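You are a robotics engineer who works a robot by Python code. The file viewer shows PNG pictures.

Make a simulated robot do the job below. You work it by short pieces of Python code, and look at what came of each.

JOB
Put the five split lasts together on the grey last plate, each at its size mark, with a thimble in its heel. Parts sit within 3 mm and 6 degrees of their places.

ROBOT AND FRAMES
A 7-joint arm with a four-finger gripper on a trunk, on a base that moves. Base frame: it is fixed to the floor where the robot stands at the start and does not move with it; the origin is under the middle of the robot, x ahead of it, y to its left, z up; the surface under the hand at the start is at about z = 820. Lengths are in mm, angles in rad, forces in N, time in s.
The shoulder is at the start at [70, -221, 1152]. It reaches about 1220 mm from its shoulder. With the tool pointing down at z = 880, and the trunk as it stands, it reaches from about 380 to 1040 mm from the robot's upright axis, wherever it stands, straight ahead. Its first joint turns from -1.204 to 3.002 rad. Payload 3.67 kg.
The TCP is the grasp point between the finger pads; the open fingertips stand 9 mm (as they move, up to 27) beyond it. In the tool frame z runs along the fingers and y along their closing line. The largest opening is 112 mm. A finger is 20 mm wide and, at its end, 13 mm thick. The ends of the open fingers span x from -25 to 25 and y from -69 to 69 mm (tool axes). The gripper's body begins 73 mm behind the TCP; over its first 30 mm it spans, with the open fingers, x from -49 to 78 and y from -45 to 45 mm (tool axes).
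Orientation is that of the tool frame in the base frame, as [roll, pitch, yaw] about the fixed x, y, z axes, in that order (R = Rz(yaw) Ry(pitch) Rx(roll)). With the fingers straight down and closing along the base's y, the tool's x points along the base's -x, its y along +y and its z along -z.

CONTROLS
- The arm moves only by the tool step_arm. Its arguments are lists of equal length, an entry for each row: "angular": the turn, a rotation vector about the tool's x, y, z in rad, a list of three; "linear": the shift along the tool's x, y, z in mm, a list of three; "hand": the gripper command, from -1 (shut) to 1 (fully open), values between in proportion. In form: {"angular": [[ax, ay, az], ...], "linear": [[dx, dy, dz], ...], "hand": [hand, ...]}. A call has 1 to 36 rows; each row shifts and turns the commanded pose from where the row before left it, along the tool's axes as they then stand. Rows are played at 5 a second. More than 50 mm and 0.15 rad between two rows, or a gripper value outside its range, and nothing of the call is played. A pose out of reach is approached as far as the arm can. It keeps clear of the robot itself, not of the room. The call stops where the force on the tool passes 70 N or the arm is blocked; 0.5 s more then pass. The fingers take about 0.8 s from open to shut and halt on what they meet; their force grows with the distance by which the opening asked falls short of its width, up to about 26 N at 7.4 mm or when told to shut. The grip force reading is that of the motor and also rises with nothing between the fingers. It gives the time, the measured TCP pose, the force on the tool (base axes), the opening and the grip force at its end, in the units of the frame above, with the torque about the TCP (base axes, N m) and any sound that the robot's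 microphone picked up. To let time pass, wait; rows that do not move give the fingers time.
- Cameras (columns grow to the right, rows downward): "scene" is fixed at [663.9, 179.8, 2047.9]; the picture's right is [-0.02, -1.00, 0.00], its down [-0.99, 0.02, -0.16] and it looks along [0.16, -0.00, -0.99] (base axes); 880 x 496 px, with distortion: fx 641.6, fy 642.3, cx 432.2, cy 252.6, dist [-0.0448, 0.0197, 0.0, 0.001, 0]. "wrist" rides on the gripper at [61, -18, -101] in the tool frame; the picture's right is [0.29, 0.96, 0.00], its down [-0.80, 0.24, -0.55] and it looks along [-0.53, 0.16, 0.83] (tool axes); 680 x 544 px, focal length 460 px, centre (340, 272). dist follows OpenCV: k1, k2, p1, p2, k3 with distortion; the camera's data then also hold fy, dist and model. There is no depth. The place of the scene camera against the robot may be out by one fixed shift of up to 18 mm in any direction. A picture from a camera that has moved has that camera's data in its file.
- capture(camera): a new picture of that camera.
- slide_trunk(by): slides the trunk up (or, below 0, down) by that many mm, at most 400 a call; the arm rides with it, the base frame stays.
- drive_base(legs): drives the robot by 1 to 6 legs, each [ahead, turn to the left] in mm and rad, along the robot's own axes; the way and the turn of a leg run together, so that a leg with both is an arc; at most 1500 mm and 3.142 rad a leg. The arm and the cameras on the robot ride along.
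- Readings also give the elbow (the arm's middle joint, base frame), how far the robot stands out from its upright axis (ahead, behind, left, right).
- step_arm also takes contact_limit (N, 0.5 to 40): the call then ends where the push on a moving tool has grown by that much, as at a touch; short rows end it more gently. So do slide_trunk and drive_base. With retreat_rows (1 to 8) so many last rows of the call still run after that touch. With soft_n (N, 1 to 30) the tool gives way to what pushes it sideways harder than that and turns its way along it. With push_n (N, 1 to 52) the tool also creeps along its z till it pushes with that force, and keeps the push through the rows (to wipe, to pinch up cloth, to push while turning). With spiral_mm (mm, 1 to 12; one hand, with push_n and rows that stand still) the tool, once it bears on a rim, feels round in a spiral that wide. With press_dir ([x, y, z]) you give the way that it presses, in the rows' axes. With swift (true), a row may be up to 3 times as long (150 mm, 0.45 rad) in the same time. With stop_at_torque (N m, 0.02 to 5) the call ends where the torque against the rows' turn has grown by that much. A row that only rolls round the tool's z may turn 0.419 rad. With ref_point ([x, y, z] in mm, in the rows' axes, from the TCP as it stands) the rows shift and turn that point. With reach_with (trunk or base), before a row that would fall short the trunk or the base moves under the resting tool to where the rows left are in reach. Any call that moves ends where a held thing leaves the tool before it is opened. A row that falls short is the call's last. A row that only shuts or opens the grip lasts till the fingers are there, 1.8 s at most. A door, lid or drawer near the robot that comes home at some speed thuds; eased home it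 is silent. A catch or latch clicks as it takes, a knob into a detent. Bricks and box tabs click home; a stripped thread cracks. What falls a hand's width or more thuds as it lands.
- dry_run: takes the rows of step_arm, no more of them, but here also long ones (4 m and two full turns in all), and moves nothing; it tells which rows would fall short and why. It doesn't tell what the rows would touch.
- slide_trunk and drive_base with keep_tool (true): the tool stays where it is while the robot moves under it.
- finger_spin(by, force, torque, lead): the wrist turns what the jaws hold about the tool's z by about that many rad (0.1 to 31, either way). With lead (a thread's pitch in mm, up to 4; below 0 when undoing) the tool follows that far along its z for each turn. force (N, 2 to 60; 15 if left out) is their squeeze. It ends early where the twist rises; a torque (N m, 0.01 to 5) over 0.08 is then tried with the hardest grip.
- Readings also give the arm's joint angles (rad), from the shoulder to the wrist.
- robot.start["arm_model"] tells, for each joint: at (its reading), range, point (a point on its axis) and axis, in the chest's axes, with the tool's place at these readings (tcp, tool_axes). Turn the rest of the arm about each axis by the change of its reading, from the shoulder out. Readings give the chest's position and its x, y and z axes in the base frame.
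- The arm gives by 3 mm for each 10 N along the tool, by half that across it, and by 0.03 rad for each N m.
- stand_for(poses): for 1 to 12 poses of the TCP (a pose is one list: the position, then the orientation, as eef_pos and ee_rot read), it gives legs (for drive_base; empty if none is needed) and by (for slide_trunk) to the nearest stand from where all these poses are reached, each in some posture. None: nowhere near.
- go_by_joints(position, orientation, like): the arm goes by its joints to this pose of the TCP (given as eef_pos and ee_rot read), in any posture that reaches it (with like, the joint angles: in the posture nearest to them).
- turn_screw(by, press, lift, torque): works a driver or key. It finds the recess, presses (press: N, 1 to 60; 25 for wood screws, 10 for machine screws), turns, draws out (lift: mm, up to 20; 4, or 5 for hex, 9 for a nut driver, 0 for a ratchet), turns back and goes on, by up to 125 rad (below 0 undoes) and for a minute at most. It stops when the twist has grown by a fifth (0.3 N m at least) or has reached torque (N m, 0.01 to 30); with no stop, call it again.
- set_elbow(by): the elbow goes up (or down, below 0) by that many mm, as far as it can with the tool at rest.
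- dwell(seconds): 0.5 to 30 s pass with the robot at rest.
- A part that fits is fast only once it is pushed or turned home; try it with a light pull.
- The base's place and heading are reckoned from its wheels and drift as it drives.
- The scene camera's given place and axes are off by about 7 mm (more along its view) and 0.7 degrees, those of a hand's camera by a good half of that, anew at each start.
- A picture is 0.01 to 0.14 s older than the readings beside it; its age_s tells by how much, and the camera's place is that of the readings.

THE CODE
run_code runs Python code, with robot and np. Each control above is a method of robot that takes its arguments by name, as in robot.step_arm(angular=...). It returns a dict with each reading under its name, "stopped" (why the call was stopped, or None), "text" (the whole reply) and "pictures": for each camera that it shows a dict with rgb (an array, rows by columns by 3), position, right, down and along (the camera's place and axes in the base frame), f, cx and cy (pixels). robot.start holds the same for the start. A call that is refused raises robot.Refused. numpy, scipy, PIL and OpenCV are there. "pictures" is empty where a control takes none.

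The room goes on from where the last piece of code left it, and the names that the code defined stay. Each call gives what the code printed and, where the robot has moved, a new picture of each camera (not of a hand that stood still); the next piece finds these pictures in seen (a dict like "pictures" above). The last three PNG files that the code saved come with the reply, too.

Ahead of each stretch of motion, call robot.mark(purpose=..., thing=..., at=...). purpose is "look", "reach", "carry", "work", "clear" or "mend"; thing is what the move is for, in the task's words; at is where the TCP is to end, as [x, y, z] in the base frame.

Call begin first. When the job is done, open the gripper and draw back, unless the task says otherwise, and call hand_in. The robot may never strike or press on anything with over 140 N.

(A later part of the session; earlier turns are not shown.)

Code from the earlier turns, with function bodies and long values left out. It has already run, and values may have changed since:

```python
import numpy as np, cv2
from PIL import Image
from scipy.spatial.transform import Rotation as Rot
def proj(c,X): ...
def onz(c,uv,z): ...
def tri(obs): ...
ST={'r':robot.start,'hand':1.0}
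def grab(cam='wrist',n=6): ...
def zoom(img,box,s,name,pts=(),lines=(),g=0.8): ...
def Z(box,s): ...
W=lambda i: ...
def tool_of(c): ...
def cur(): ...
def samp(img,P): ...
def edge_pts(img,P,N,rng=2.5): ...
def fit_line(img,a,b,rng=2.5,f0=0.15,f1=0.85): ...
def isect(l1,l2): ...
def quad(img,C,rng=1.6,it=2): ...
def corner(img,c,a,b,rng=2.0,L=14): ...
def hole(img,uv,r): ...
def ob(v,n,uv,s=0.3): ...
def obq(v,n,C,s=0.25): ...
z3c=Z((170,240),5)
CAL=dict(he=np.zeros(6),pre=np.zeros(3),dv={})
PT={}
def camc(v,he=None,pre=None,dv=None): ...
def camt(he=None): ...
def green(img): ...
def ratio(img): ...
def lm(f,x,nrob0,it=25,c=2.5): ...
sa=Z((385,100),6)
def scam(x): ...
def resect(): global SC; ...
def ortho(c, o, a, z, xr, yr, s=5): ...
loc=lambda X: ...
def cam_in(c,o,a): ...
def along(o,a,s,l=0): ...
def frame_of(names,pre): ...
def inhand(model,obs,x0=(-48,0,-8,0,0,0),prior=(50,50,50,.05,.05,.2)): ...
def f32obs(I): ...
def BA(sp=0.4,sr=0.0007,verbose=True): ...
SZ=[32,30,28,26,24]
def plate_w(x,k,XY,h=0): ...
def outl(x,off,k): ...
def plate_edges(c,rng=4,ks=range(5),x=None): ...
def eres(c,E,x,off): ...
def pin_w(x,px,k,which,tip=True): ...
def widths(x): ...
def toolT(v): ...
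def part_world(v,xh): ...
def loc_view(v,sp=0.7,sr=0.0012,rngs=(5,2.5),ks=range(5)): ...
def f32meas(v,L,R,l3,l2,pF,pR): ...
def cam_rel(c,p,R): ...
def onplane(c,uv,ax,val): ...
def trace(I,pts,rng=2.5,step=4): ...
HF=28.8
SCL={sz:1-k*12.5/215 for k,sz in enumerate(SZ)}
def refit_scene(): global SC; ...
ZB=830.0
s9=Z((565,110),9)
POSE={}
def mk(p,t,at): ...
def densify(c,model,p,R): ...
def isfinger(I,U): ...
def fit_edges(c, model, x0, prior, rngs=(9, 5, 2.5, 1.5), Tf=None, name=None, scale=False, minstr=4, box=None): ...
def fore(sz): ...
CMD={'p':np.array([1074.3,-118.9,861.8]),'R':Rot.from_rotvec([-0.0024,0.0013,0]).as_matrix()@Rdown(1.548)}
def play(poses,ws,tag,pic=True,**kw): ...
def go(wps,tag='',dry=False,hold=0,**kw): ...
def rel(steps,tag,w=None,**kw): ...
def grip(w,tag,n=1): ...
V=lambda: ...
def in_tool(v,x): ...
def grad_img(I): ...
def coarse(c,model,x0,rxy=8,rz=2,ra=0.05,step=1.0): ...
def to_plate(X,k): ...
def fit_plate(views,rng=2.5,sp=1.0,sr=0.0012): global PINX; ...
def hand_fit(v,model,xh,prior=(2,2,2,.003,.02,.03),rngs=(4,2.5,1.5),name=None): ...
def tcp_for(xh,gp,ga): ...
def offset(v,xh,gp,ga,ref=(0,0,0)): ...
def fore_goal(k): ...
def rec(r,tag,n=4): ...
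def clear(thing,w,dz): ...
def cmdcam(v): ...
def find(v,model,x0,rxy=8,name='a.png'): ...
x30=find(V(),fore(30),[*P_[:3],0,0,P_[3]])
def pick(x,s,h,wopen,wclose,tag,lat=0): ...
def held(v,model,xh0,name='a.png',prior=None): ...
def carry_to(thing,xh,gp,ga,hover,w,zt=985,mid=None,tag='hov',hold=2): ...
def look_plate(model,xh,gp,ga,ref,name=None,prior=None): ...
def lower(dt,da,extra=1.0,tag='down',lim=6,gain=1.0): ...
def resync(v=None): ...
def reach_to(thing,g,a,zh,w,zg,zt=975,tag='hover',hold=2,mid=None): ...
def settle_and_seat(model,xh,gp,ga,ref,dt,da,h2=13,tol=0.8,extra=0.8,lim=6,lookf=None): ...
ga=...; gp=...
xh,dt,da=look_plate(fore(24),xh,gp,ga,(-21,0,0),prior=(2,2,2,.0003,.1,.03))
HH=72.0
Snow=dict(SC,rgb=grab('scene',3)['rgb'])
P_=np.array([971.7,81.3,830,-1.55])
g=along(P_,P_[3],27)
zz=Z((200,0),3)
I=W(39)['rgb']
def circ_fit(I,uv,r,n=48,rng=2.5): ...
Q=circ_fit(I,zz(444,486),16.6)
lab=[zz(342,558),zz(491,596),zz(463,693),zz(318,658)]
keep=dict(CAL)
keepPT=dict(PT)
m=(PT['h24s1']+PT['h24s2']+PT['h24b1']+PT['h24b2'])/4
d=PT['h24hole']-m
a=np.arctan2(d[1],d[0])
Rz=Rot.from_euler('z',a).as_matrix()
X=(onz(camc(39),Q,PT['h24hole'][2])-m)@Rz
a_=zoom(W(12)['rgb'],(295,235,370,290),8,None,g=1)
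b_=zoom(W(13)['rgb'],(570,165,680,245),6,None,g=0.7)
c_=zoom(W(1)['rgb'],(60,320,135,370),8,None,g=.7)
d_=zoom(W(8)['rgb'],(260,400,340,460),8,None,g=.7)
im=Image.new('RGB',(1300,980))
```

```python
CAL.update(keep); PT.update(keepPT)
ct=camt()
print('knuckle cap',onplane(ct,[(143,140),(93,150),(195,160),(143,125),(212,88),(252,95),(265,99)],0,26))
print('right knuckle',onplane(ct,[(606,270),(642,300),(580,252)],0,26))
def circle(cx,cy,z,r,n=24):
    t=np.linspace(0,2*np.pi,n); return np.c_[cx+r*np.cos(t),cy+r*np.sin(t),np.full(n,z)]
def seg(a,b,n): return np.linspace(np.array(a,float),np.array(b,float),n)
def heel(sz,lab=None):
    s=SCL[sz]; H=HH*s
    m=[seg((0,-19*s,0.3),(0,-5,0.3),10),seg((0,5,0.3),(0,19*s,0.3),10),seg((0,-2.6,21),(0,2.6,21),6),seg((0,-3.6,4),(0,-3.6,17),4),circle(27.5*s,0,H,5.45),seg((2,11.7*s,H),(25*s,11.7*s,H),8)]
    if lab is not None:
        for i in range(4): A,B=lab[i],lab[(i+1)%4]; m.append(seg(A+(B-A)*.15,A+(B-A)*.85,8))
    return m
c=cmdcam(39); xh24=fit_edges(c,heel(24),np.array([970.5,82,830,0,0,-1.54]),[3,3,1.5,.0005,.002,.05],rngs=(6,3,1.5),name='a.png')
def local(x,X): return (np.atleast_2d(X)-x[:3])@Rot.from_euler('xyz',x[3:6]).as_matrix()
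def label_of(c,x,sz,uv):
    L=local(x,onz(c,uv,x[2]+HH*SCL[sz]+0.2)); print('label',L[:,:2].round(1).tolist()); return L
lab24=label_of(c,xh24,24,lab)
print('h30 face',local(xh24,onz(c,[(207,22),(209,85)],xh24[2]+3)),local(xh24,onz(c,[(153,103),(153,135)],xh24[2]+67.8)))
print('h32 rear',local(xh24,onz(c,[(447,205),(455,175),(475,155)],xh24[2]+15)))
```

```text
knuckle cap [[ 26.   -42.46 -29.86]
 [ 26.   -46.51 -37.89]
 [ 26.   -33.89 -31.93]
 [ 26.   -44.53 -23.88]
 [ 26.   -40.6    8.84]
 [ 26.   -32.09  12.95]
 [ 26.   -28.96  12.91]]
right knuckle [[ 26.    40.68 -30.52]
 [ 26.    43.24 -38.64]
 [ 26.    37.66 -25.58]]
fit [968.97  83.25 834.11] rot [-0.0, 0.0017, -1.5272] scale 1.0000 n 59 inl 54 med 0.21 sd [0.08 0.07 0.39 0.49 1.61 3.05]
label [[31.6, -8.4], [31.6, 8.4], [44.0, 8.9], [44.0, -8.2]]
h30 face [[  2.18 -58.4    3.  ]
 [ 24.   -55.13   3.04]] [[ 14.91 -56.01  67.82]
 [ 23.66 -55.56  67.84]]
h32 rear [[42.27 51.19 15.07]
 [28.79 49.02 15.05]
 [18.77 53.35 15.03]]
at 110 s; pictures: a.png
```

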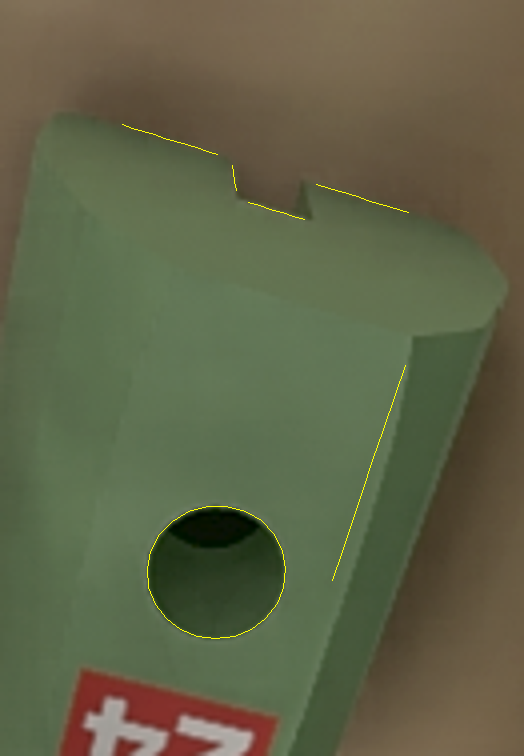

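```python
xp=xh24.copy(); xp[2]=832.5
r=pick(xp,28,31.5,55,30,'h24 closed')
HM=heel(24,lab24); HM.pop(5)
xh=held(V(),HM,np.array([28,0,30.5,0,0,0]),name='a.png',prior=(2,2,2,.0005,.004,.03))
```

```text
t 112.3 pos [971.4, 53.2, 862.3] a -1.5226 zaxis [0.0005, 0.001] F [0.0, 0.2, 0.6] M [0.03, -0.03, 0.02] w 43.1 gf 26.1 stop None
view 40
   camTCP [970.63  53.62 862.14] a -1.5217 tilt mrad [-1.42  5.44] cmd [970.19  55.27 864.    -1.53]
    ['mean force: [-0.02, -0.09, -0.02]', 'joint angles: [2.468, 0.461, -0.927, 1.983, 0.653, -0.501, 0.702]', "joints allow a turn about the tool's z of: [2.793, -4.887]", 'chest position: [184.6, 326.4, 1152.1]']
coarse [0.06 0.   1.   0.   0.  ]
fit [28.8  -0.08 31.04] rot [-0.002, 0.0009, -0.0031] scale 1.0000 n 86 inl 84 med 0.21 sd [0.04 0.05 0.08 0.49 1.19 1.59]
at 112 s; pictures: scene, wrist, a.png
```

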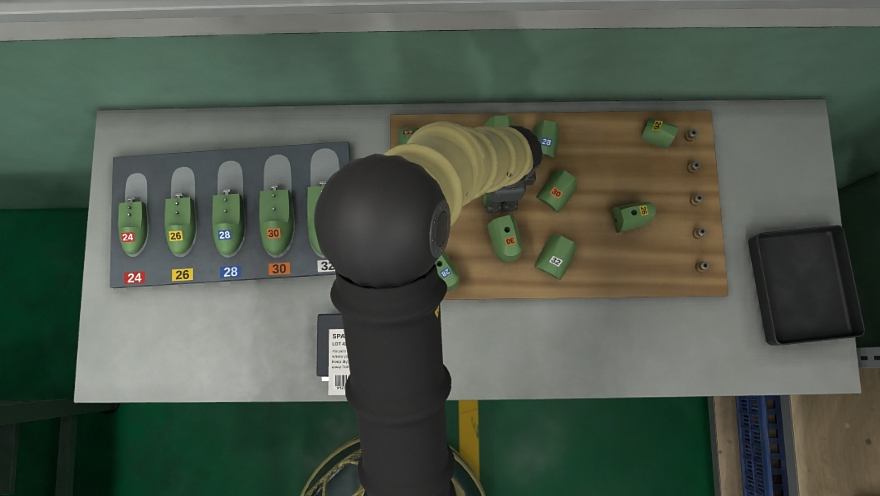

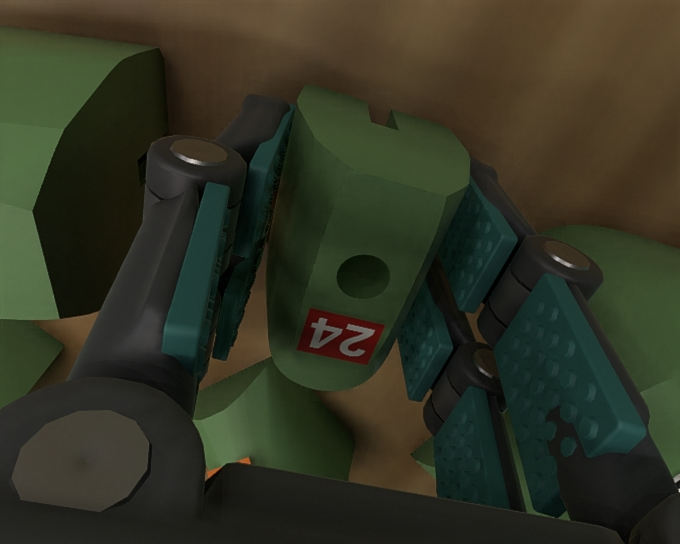

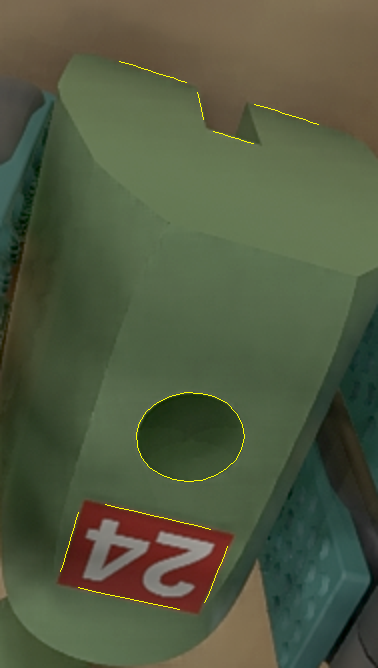

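```python
x30b=fit_edges(camc(13),fore(30)[:2],np.array([1003,-152.2,831.2,0,0,1.547]),[4,4,0.3,.002,.002,.01],rngs=(9,5,2))
x30c=fit_edges(camc(12),fore(30)[:2],np.array([1002.4,-151.4,833.4,0,0,1.547]),[4,4,0.3,.002,.002,.01],rngs=(9,5,2))
xx=fit_edges(camc(20),fore(30),x30,[3,3,3,.0005,.002,.05],rngs=(2,))
zt_=Z((570-620/6,165),6)
cA=cam_rel(camc(13),x30b[:3],Rot.from_euler('xyz',x30b[3:]).as_matrix()); cB=cam_rel(camc(20),xx[:3],Rot.from_euler('xyz',xx[3:]).as_matrix())
for h in (18,20):
    print(h,onz(cA,[zt_(905,248),zt_(1160,320),zt_(1093,420),zt_(838,348),zt_(995,254),zt_(1110,287)],h)[:,:2].round(1).tolist())
zoom(W(20)['rgb'],(275,262,325,302),16,'a.png',g=1)
zoom(W(3)['rgb'],(245,325,295,375),16,'b.png',g=.5)
```

```text
fit [1003.12 -152.11  831.18] rot [-0.0005, 0.0013, 1.5463] scale 1.0000 n 29 inl 29 med 0.27 sd [0.21 0.1  0.3  1.99 1.95 2.73]
fit [1002.37 -151.36  833.36] rot [-0.0008, 0.0016, 1.5497] scale 1.0000 n 45 inl 45 med 0.23 sd [0.18 0.1  0.3  1.98 1.94 1.91]
fit [1005.63 -153.1   828.77] rot [-0.0002, -0.0004, 1.5452] scale 1.0000 n 96 inl 94 med 0.16 sd [0.05 0.1  0.12 0.5  1.36 1.26]
18 [[8.0, -2.5], [7.7, 10.9], [13.0, 11.3], [13.2, -2.4], [7.1, 1.6], [7.0, 7.6]]
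20 [[7.5, -4.0], [7.2, 9.1], [12.4, 9.5], [12.6, -3.9], [6.6, -0.0], [6.5, 5.9]]
at 112 s; pictures: a.png, b.png
```

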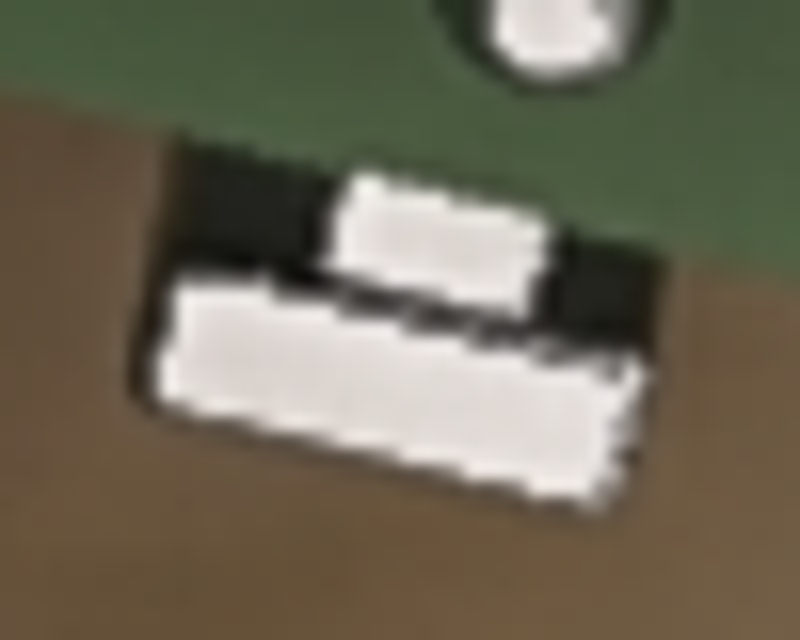

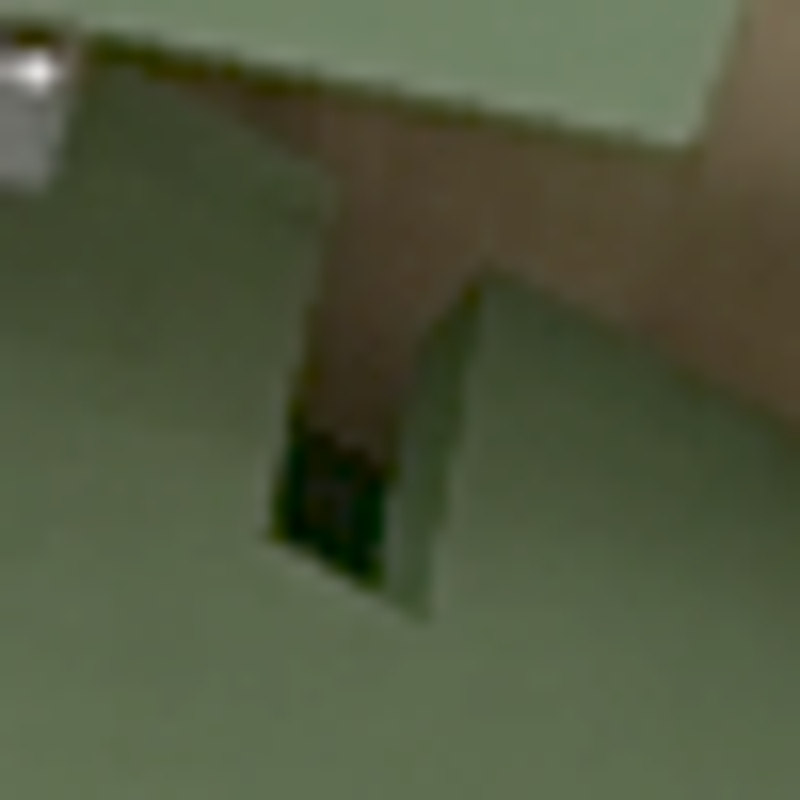

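```python
zu=Z((275,262),16); zv=Z((245,325),16)
for A,B in (((905,248),(178,272)),((1160,320),(650,365)),((1093,420),(608,510)),((838,348),(150,400)),((995,254),(325,268)),((1110,287),(530,320))):
    print(tri([(cA,zt_(*A)),(cB,zu(*B))]))
X=onz(camc(3),[zv(335,180),zv(488,265),zv(425,335),zv(295,425),zv(392,470)],831.5); d=X[1]-X[0]; a=np.arctan2(d[1],d[0])-np.pi/2
print((X-(X[0]+X[1])/2)@Rot.from_euler('z',-1.535).as_matrix())
```

```text
(array([ 6.65, -6.63, 23.53]), [np.float64(0.14435377791770673), np.float64(0.1443537779177119)])
(array([ 6.44,  6.48, 22.95]), [np.float64(0.021447666264690208), np.float64(0.021447666264691766)])
(array([11.4 ,  6.64, 23.16]), [np.float64(0.028318021951949098), np.float64(0.028318021951956422)])
(array([11.6 , -6.27, 22.98]), [np.float64(0.057636853013122435), np.float64(0.05763685301311233)])
(array([ 5.67, -2.78, 23.37]), [np.float64(0.02579918662117022), np.float64(0.025799186621171546)])
(array([ 5.59,  2.9 , 23.47]), [np.float64(0.02278138311578916), np.float64(0.0227813831157813)])
[[-0.03 -3.63  0.  ]
 [ 0.03  3.63  0.  ]
 [ 4.75  3.71  0.  ]
 [12.15  2.24  0.  ]
 [11.83  6.71  0.  ]]
at 112 s; pictures: none, as the robot has not moved
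```

```python
gp,ga=fore_goal(4); gp=gp+[1.5,0,0]
r=carry_to('heel of last 24',xh,gp,ga,29,30,zt=985)
v=V(); E=loc_view(v,sp=2,rngs=(8,4,2))
xh=hand_fit(v,HM,xh,(2,2,2,.0005,.004,.03))
gp,ga=fore_goal(4)
xf=fit_edges(camc(v),fore(24)[:3],np.r_[gp,0,0,ga],[1,1,.5,.001,.001,.02],rngs=(5,2.5,1.5),name='a.png',box=(200,0,520,200))
dt,da=offset(v,xh,xf[:3],xf[5])
```

```text
t 117.4 pos [1012.0, 763.1, 901.4] a 0.0236 zaxis [-0.0021, 0.0045] F [0.2, 0.0, -0.5] M [0.01, 0.02, 0.03] w 43.1 gf 26.2 stop None
view 41
   camTCP [1011.47  763.47  901.86] a 0.0237 tilt mrad [-1.75  3.25] cmd [1010.58  761.36  900.27    0.03]
    ['mean force: [0.23, 0.12, -0.95]', 'joint angles: [2.145, -0.147, -0.244, 1.323, 0.377, -0.878, 0.461]', "joints allow a turn about the tool's z of: [2.793, -4.189]", 'chest position: [185.0, 328.2, 1153.3]']
loc 41 47 dv [0.86 0.72 0.42] [-0.    0.02  0.12] med px 0.12 sd [0.24 0.1  0.28]
fit [28.82 -0.06 31.08] rot [-0.0019, 0.0022, -0.0029] scale 1.0000 n 86 inl 81 med 0.22 sd [0.04 0.06 0.08 0.49 1.21 1.71]
fit [980.53 760.77 840.93] rot [-0.0, 0.0001, 0.0327] scale 1.0000 n 47 inl 47 med 0.10 sd [0.05 0.05 0.2  1.   1.   2.  ]
needs [ -2.93  -2.78 -30.31] da 0.0118 roll,pitch mrad [1.42 3.91]
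at 117 s; pictures: scene, wrist, a.png
```

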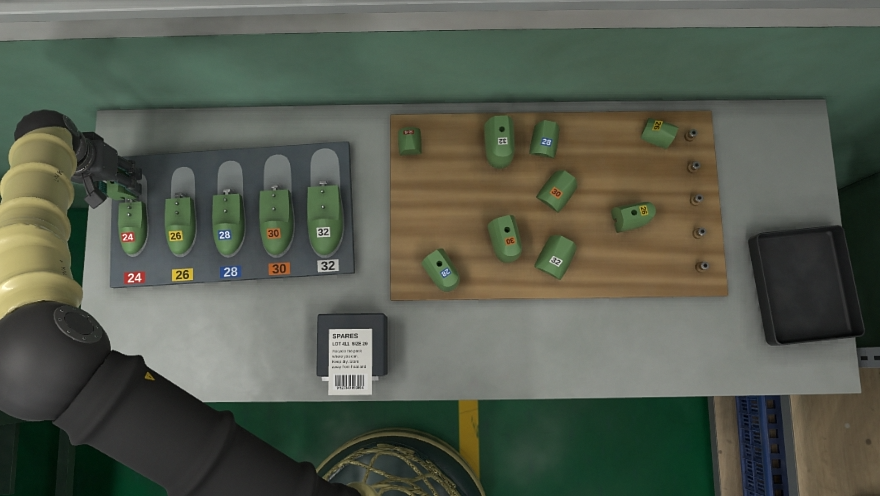

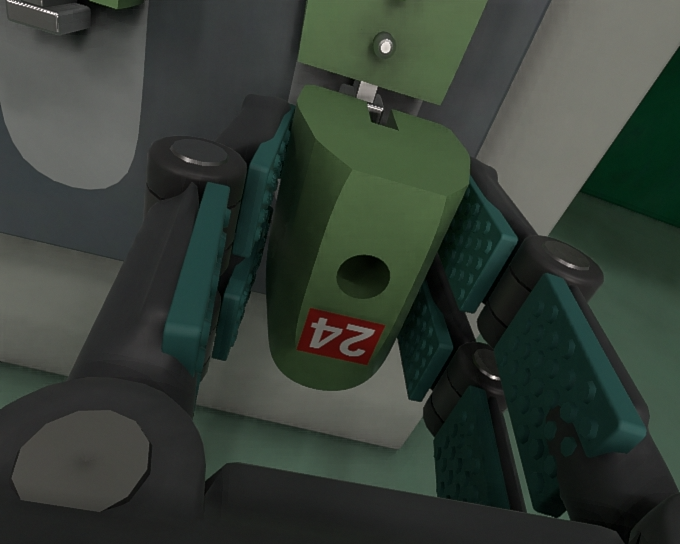

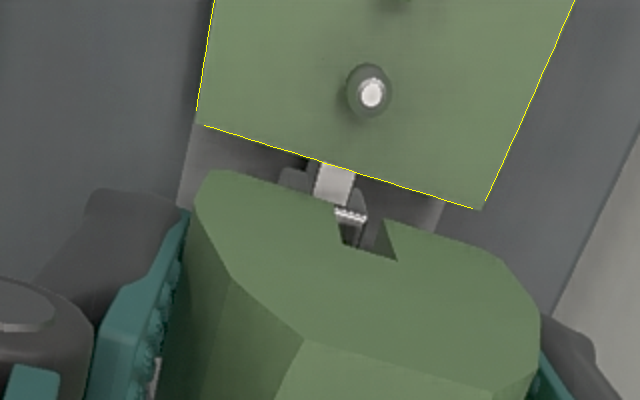

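```python
HPRI=(2,2,2,.0005,.004,.03)
def look_heel(model,xh,k,gap=0.6,name='a.png',prior=None):
    v=V(); E=loc_view(v,sp=2,rngs=(8,4,2)); xh=hand_fit(v,model,xh,HPRI if prior is None else prior)
    gp,ga=fore_goal(k); xf=fit_edges(camc(v),fore(SZ[k])[:3],np.r_[gp,0,0,ga],[1,1,.5,.001,.001,.02],rngs=(4,2.5,1.5))
    g=np.r_[along(xf,xf[5],gap),xf[2]]; dt,da=offset(v,xh,g,xf[5],(5,0,0))
    if name:
        u=proj(camt(),xh[:3])[0]; zoom(W(v)['rgb'],(int(u[0]-120),max(0,int(u[1]-90)),int(u[0]+120),int(u[1]+70)),4,name,g=0.7)
    return xh,dt,da
rel([(-1.6,-2.3,-4,0.009),(0,0,-2,0),(0,0,0,0)],'hov2')
xh,dt,da=look_heel(HM,xh,4)
```

```text
t 118.3 pos [1009.6, 759.5, 894.1] a 0.0326 zaxis [-0.0031, 0.0035] F [1.2, -0.4, -1.2] M [0.0, 0.01, 0.03] w 43.1 gf 25.8 stop None
view 42
   camTCP [1009.09  760.73  893.56] a 0.0352 tilt mrad [-3.27  2.89] cmd [1008.98  759.06  894.27    0.04]
    ['joint angles: [2.143, -0.143, -0.239, 1.335, 0.374, -0.864, 0.449]', "joints allow a turn about the tool's z of: [2.793, -4.189]", 'chest position: [185.2, 328.2, 1153.3]']
loc 42 45 dv [ 1.33 -0.36  2.24] [-0.1  -0.22 -0.42] med px 0.12 sd [0.29 0.12 0.38]
fit [28.86 -0.08 31.04] rot [-0.0019, 0.003, -0.0023] scale 1.0000 n 86 inl 83 med 0.19 sd [0.04 0.05 0.08 0.49 1.2  1.59]
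fit [980.14 760.88 840.94] rot [-0.0, 0.0001, 0.0349] scale 1.0000 n 51 inl 51 med 0.14 sd [0.05 0.05 0.17 1.   1.   1.89]
needs [ -0.74   1.55 -23.88] da 0.0024 roll,pitch mrad [1.03 5.94]
at 118 s; pictures: scene, wrist, a.png
```

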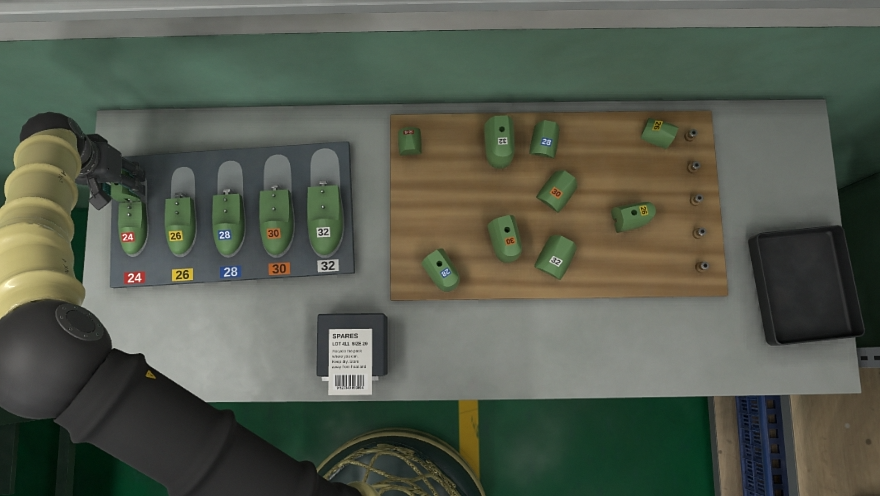

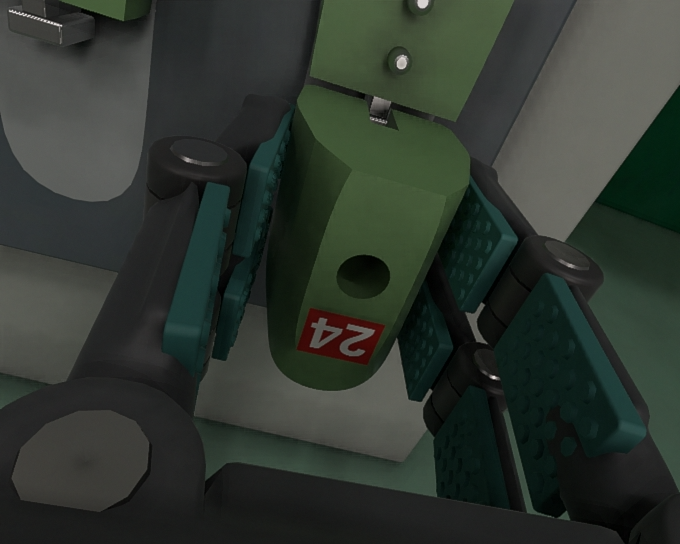

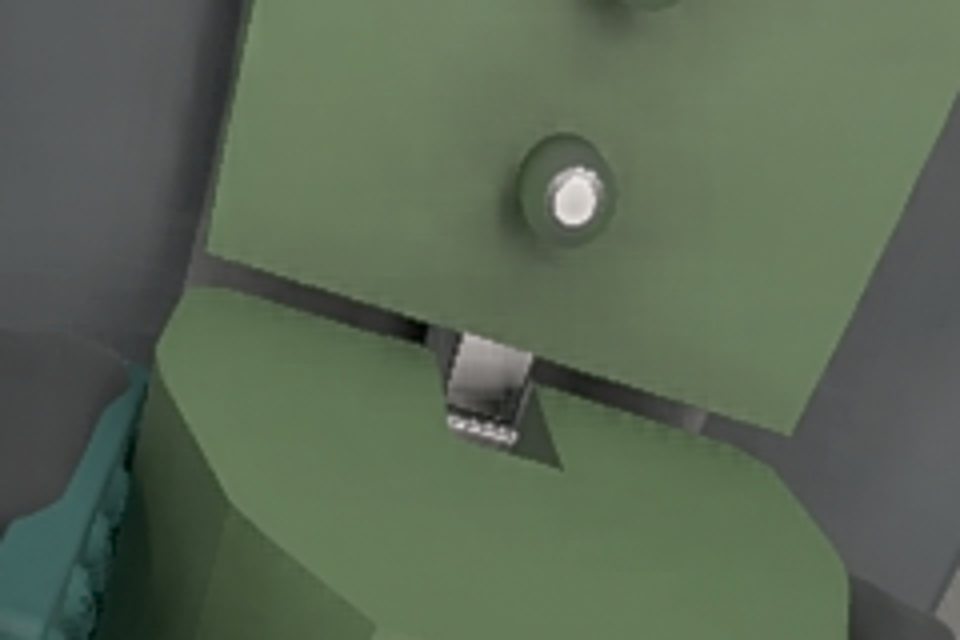

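```python
rel([(-0.55,1.4,-1.0,0.002),(0,0,-2.2,0),(0,0,0,0)],'hov3',contact_limit=5)
xh,dt,da=look_heel(HM,xh,4)
```

```text
t 119.1 pos [1009.1, 761.2, 891.0] a 0.0326 zaxis [-0.0031, 0.0035] F [-0.1, 0.8, -0.2] M [0.0, -0.02, 0.01] w 43.1 gf 25.6 stop None
view 43
   camTCP [1008.16  759.21  891.52] a 0.0345 tilt mrad [-3.68  2.18] cmd [1008.43  760.46  891.07    0.04]
    ['joint angles: [2.14, -0.145, -0.237, 1.335, 0.375, -0.859, 0.45]', "joints allow a turn about the tool's z of: [2.793, -4.189]", 'chest position: [185.0, 328.0, 1153.3]']
loc 43 43 dv [0.83 2.17 1.29] [-0.06 -0.18 -0.39] med px 0.12 sd [0.31 0.13 0.41]
fit [28.52  0.03 31.35] rot [-0.0018, -0.0005, -0.0042] scale 1.0000 n 86 inl 77 med 0.20 sd [0.04 0.06 0.08 0.49 1.21 1.67]
fit [980.11 760.9  841.08] rot [-0.0, 0.0001, 0.0334] scale 1.0000 n 51 inl 51 med 0.14 sd [0.05 0.05 0.17 1.   1.   1.88]
needs [  0.34   0.43 -20.47] da 0.0035 roll,pitch mrad [0.47 2.94]
at 119 s; pictures: scene, wrist, a.png
```

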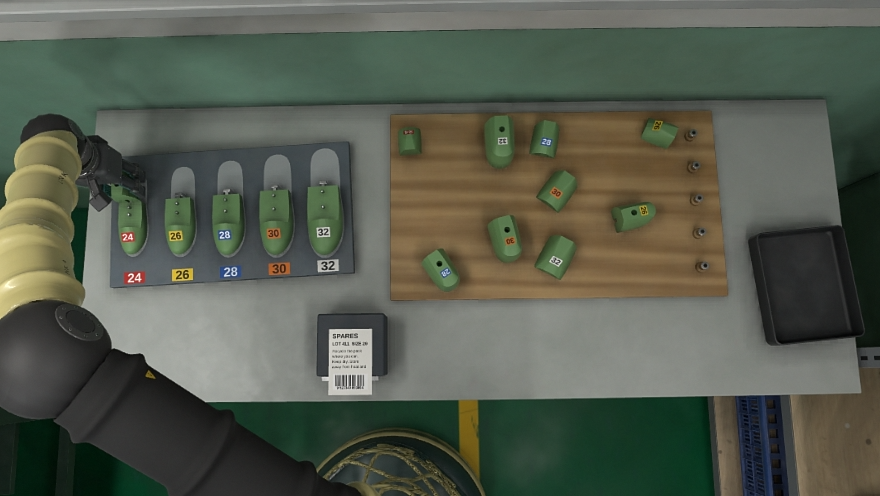

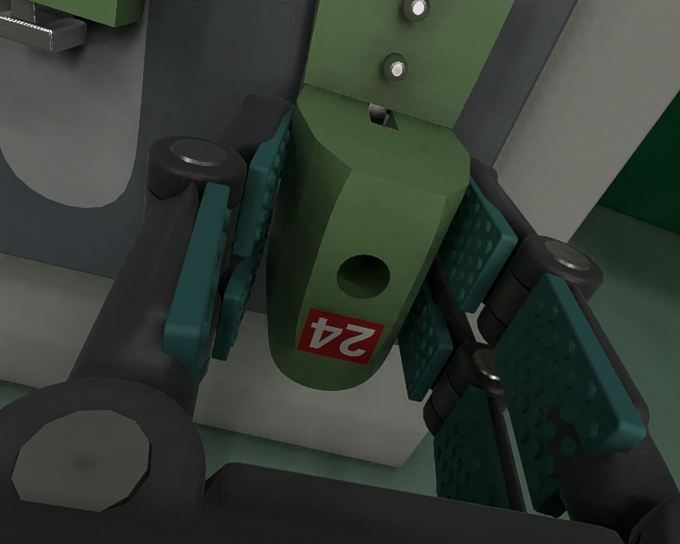

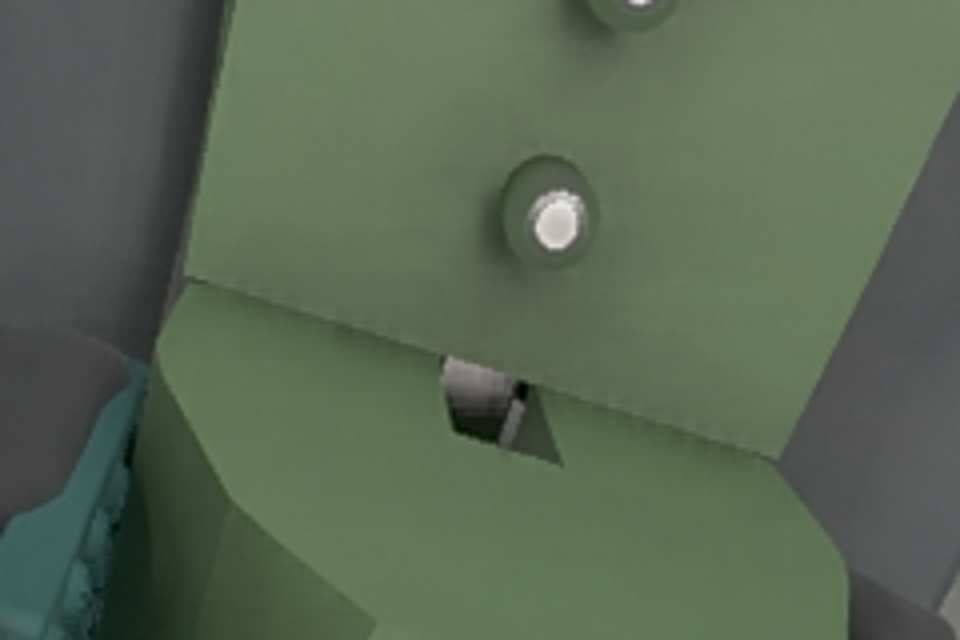

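```python
xh=np.array([28.85,-0.07,31.05,-0.002,0.002,-0.0028])
r=lower(np.array([0.5,0.45,-20.7]),0.002,0.8,lim=7)
xh2,dt,da=look_heel(HM[2:],xh,4)
```

```text
t 121.1 pos [1009.4, 760.9, 871.2] a 0.0436 zaxis [-0.0021, 0.0015] F [2.4, 0.2, 2.3] M [-0.05, 0.0, 0.01] w 43.1 gf 26.0 stop None
view 44
   camTCP [1010.48  761.54  871.06] a 0.0434 tilt mrad [-2.65  1.11] cmd [1008.93  760.91  869.57    0.04]
    ['joint angles: [2.11, -0.152, -0.25, 1.326, 0.4, -0.843, 0.426]', "joints allow a turn about the tool's z of: [2.793, -4.189]", 'chest position: [184.8, 327.3, 1151.9]']
loc 44 36 dv [-0.43  0.42  0.35] [-0.03 -0.17 -0.37] med px 0.13 sd [0.71 0.36 0.97]
fit [28.95 -0.07 30.96] rot [-0.0021, 0.0033, -0.0031] scale 1.0000 n 63 inl 59 med 0.21 sd [0.09 0.09 0.1  0.5  1.81 2.48]
fit [980.49 760.79 840.49] rot [-0.0001, 0.0001, 0.04] scale 1.0000 n 52 inl 48 med 0.12 sd [0.04 0.05 0.13 1.   0.99 1.61]
needs [0.03 0.13 0.  ] da 0.0001 roll,pitch mrad [-0.9   5.79]
at 121 s; pictures: scene, wrist, a.png
```

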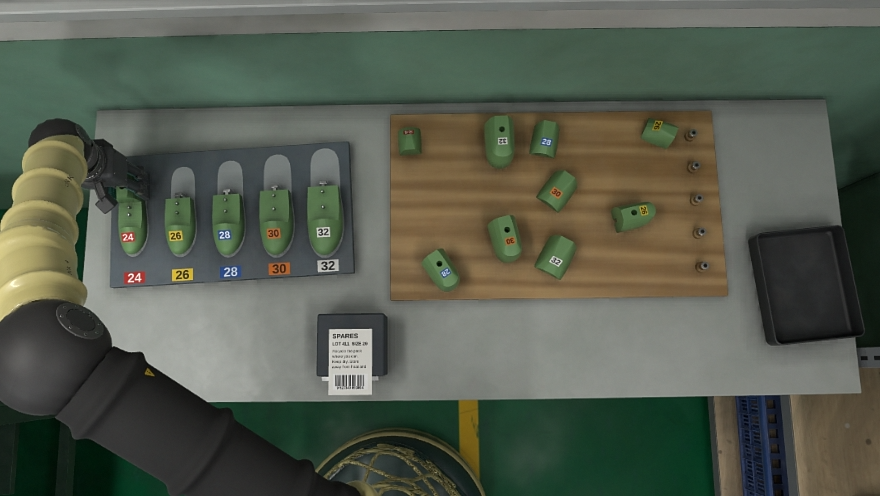

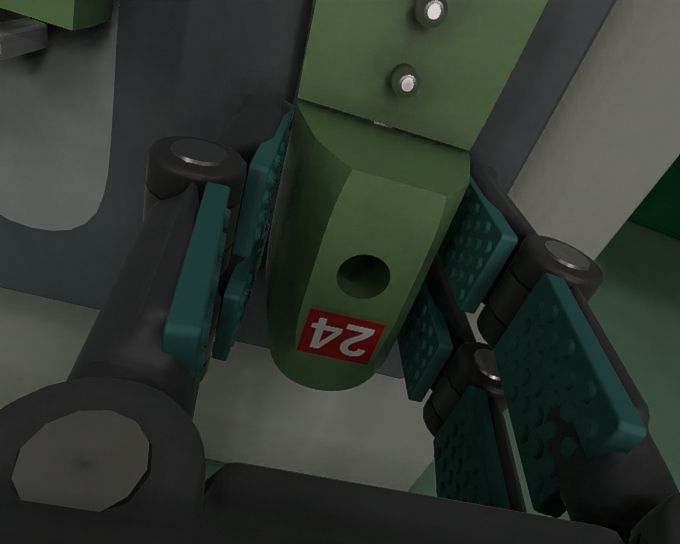

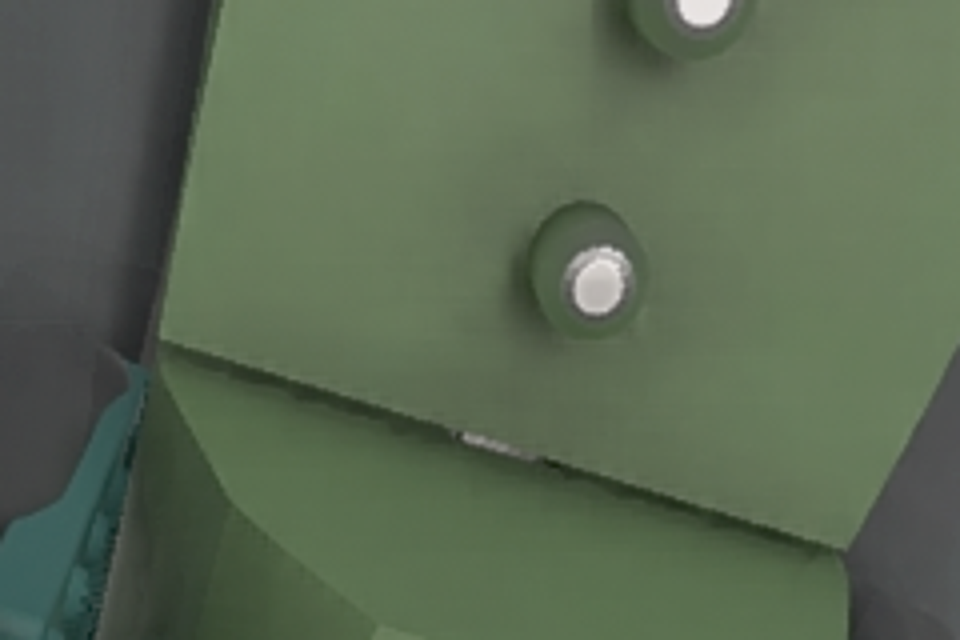

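```python
resync()
clear('heel of last 24',56,56)
P_=np.array([912.9,-166.9,830,-1.36]); g=along(P_,P_[3],28)
r=reach_to('heel of last 26',g,P_[3],930,60,862,zt=975,hold=3)
zoom(W(V())['rgb'],(220,0,480,300),3,'a.png',g=0.6)
```

```text
resync [1.13 1.05 1.85]
t 122.6 pos [1009.3, 757.7, 926.4] a 0.0436 zaxis [-0.0021, 0.0015] F [0.4, 0.7, -0.4] M [-0.02, 0.0, 0.02] w 56.6 gf 0.2 stop None
    ['joint angles: [2.185, -0.155, -0.253, 1.346, 0.386, -0.901, 0.431]', "joints allow a turn about the tool's z of: [2.793, -4.189]", 'chest position: [185.0, 327.5, 1151.8]']
t 129.4 pos [922.9, -199.7, 925.1] a -1.3546 zaxis [0.0008, -0.0008] F [-0.8, 0.0, -0.8] M [0.02, -0.02, -0.01] w 59.5 gf 0.1 stop None
view 46
   camTCP [ 922.88 -199.54  925.87] a -1.3527 tilt mrad [2.14 3.55] cmd [ 918.76 -194.28  930.     -1.36]
    ['mean force: [-0.02, -0.03, -0.09]', 'joint angles: [2.697, 0.648, -1.361, 1.82, 0.52, -0.674, 0.283]', "joints allow a turn about the tool's z of: [3.142, -3.665]", 'chest position: [186.9, 323.8, 1153.5]']
at 129 s; pictures: scene, wrist, a.png
```

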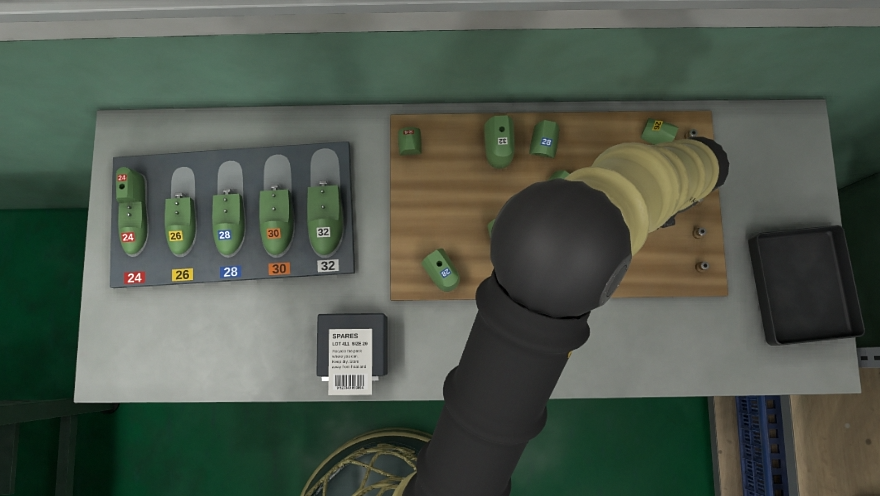

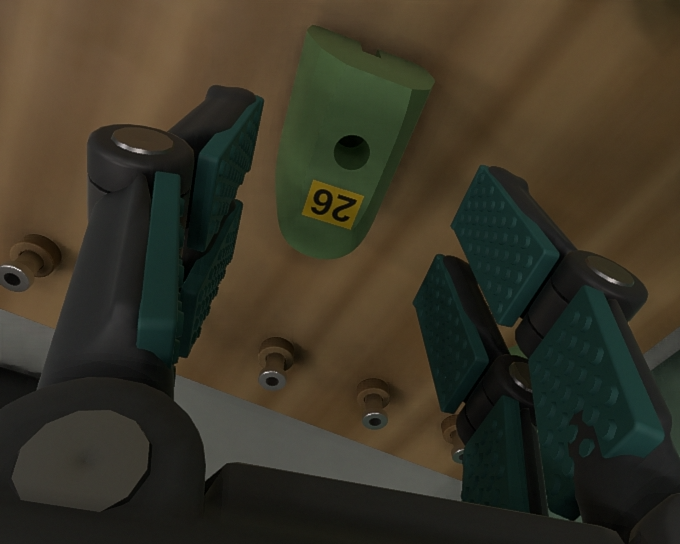

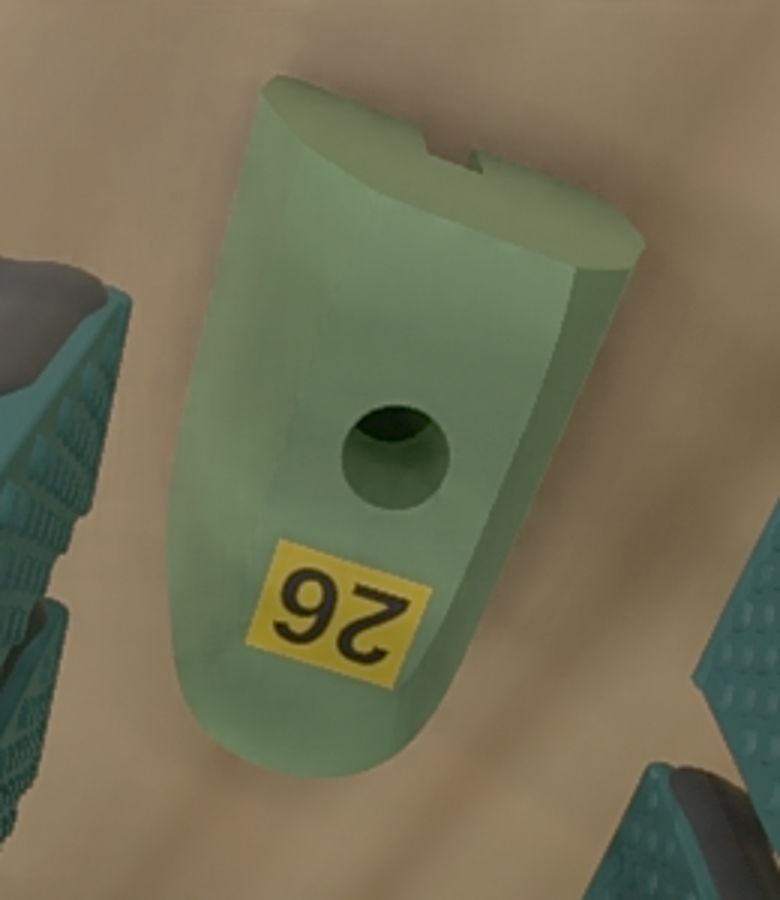

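```python
def heel(sz,lab=None):
    s=SCL[sz]; H=HH*s; hs=HF*s-1.1
    m=[seg((0,-19*s,0.3),(0,-5,0.3),10),seg((0,5,0.3),(0,19*s,0.3),10),seg((0,-2.6,hs),(0,2.6,hs),6),seg((0,-3.6,4),(0,-3.6,hs-4),4),circle(27.5*s,0,H,5.45),seg((0,-9*s,H),(0,10.5*s,H),10)]
    if lab is not None:
        for i in range(4): A,B=lab[i],lab[(i+1)%4]; m.append(seg(A+(B-A)*.15,A+(B-A)*.85,8))
    return m
v=V(); zz=Z((220,0),3); c=camc(v)
def heel_init(c,sz,b1,b2,hl,zb):
    X=onz(c,[b1,b2],zb).mean(0); Hc=onz(c,[hl],zb+HH*SCL[sz])[0]; d=Hc-X; return np.r_[X,0,0,np.arctan2(d[1],d[0])]
x0=heel_init(c,26,zz(421,127),zz(475,148),zz(396,457),831); print(x0)
x=fit_edges(c,heel(26),x0,[3,3,1.5,.0005,.002,.05],rngs=(4,2.5,1.5),name='a.png')
lab=label_of(c,x,26,[zz(281,539),zz(433,588),zz(393,690),zz(246,644)]); HM=heel(26,lab); xheel=x
zoom(W(v)['rgb'],(240,320,480,480),5,'b.png',g=0.6)
```

```text
[ 914.33 -165.36  831.      0.      0.     -1.41]
fit [ 913.79 -165.24  831.99] rot [0.0, 0.0041, -1.3994] scale 1.0000 n 64 inl 62 med 0.15 sd [0.08 0.05 0.28 0.49 0.95 2.94]
label [[34.6, -8.3], [34.5, 8.6], [47.4, 8.8], [47.4, -8.2]]
at 129 s; pictures: a.png, b.png
```

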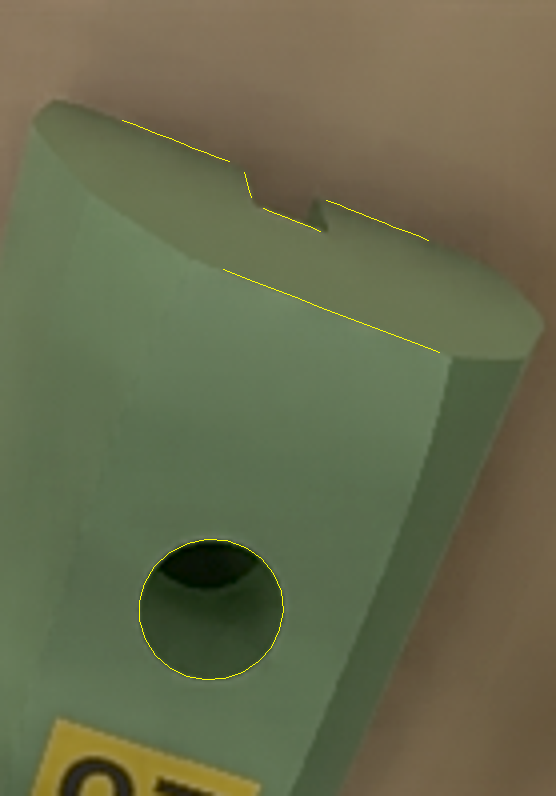

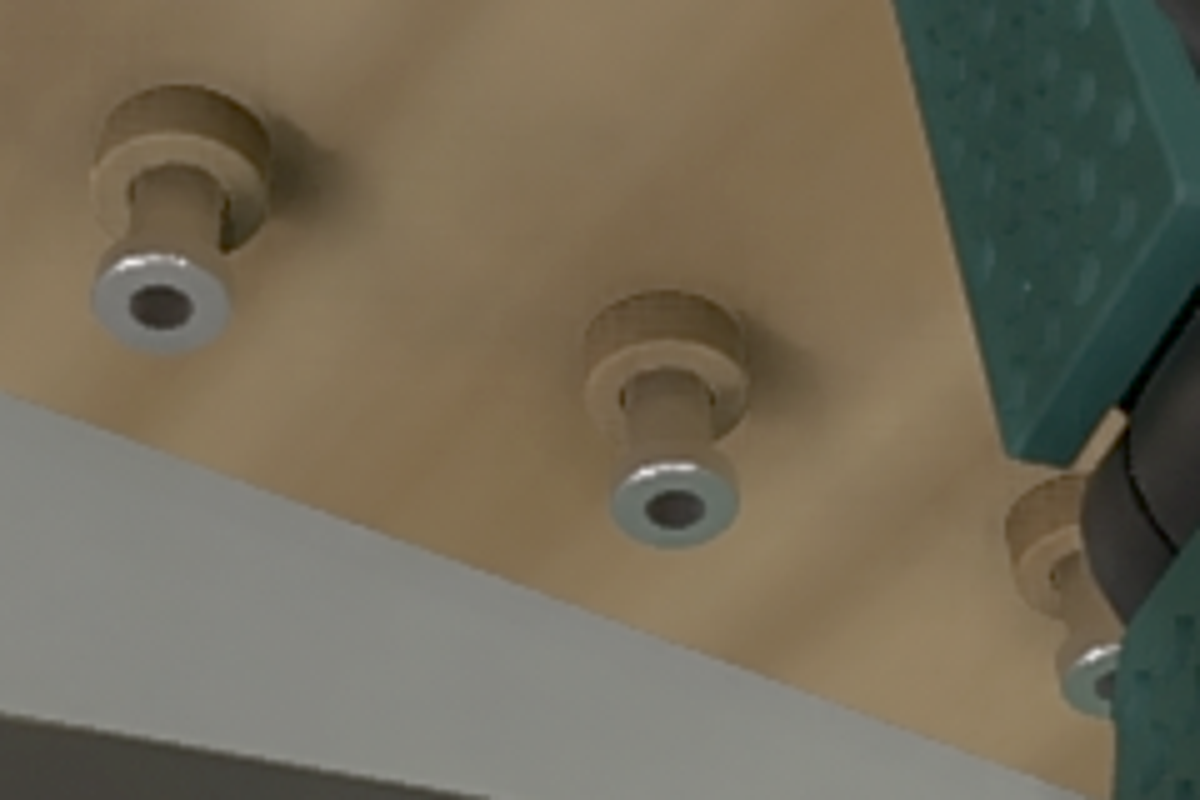

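```python
def astride(x,s,h,wopen,tag,off=(0,0,0),lat=0):
    g=np.r_[along(x,x[5],s,lat),x[2]+h]-np.array(off); a=x[5]+2*np.pi*round((ST['a']-x[5])/(2*np.pi))
    return go([(g[0],g[1],g[2]+0.6*(CMD['p'][2]-g[2]),a,wopen),(*g,a,wopen)],tag,blend=10,vmax=24,acc=10)
def locate_in_tool(v,model,x,rxy=5,prior=None,name='a.png'):
    CAL['dv'].pop(v,None); c=camc(v); x=coarse(c,model,np.array(x[:6]),rxy=rxy,rz=3,ra=0); xh=in_tool(v,x)
    return hand_fit(v,model,xh,HPRI if prior is None else prior,name=name)
def centre_close(xh,want,wclose,tag):
    d=CMD['R']@(xh[:3]-np.array(want)); print('move',d,xh[5]); w=ST['w']
    if np.linalg.norm(d)<1.8 and abs(xh[5])<0.03: return rel([(0,0,0,0)],tag,w=wclose)
    return rel([(*d,xh[5]),(0,0,0,0),(0,0,0,0)],tag,w=[w,w,wclose])
r=astride(xheel,28.5,33,60,'h26 at',off=(2,-2.5,-2))
xh=locate_in_tool(V(),HM,xheel)
```

```text
t 131.6 pos [915.8, -189.3, 867.9] a -1.3986 zaxis [0.0014, 0.0013] F [0.5, 0.0, -0.2] M [0.01, 0.02, -0.01] w 59.5 gf 0.1 stop None
view 47
   camTCP [ 914.75 -189.08  867.93] a -1.3967 tilt mrad [1.64 0.33] cmd [ 916.65 -190.82  866.99   -1.4 ]
    ['joint angles: [2.674, 0.714, -1.307, 1.847, 0.555, -0.571, 0.298]', "joints allow a turn about the tool's z of: [3.142, -3.665]", 'chest position: [187.5, 322.3, 1153.0]']
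coarse [ 0.06 -1.   -1.   -2.    0.  ]
fit [23.46  1.53 36.59] rot [-0.0017, 0.0029, -0.0064] scale 1.0000 n 96 inl 95 med 0.21 sd [0.04 0.06 0.06 0.49 0.74 1.52]
at 132 s; pictures: scene, wrist, a.png
```

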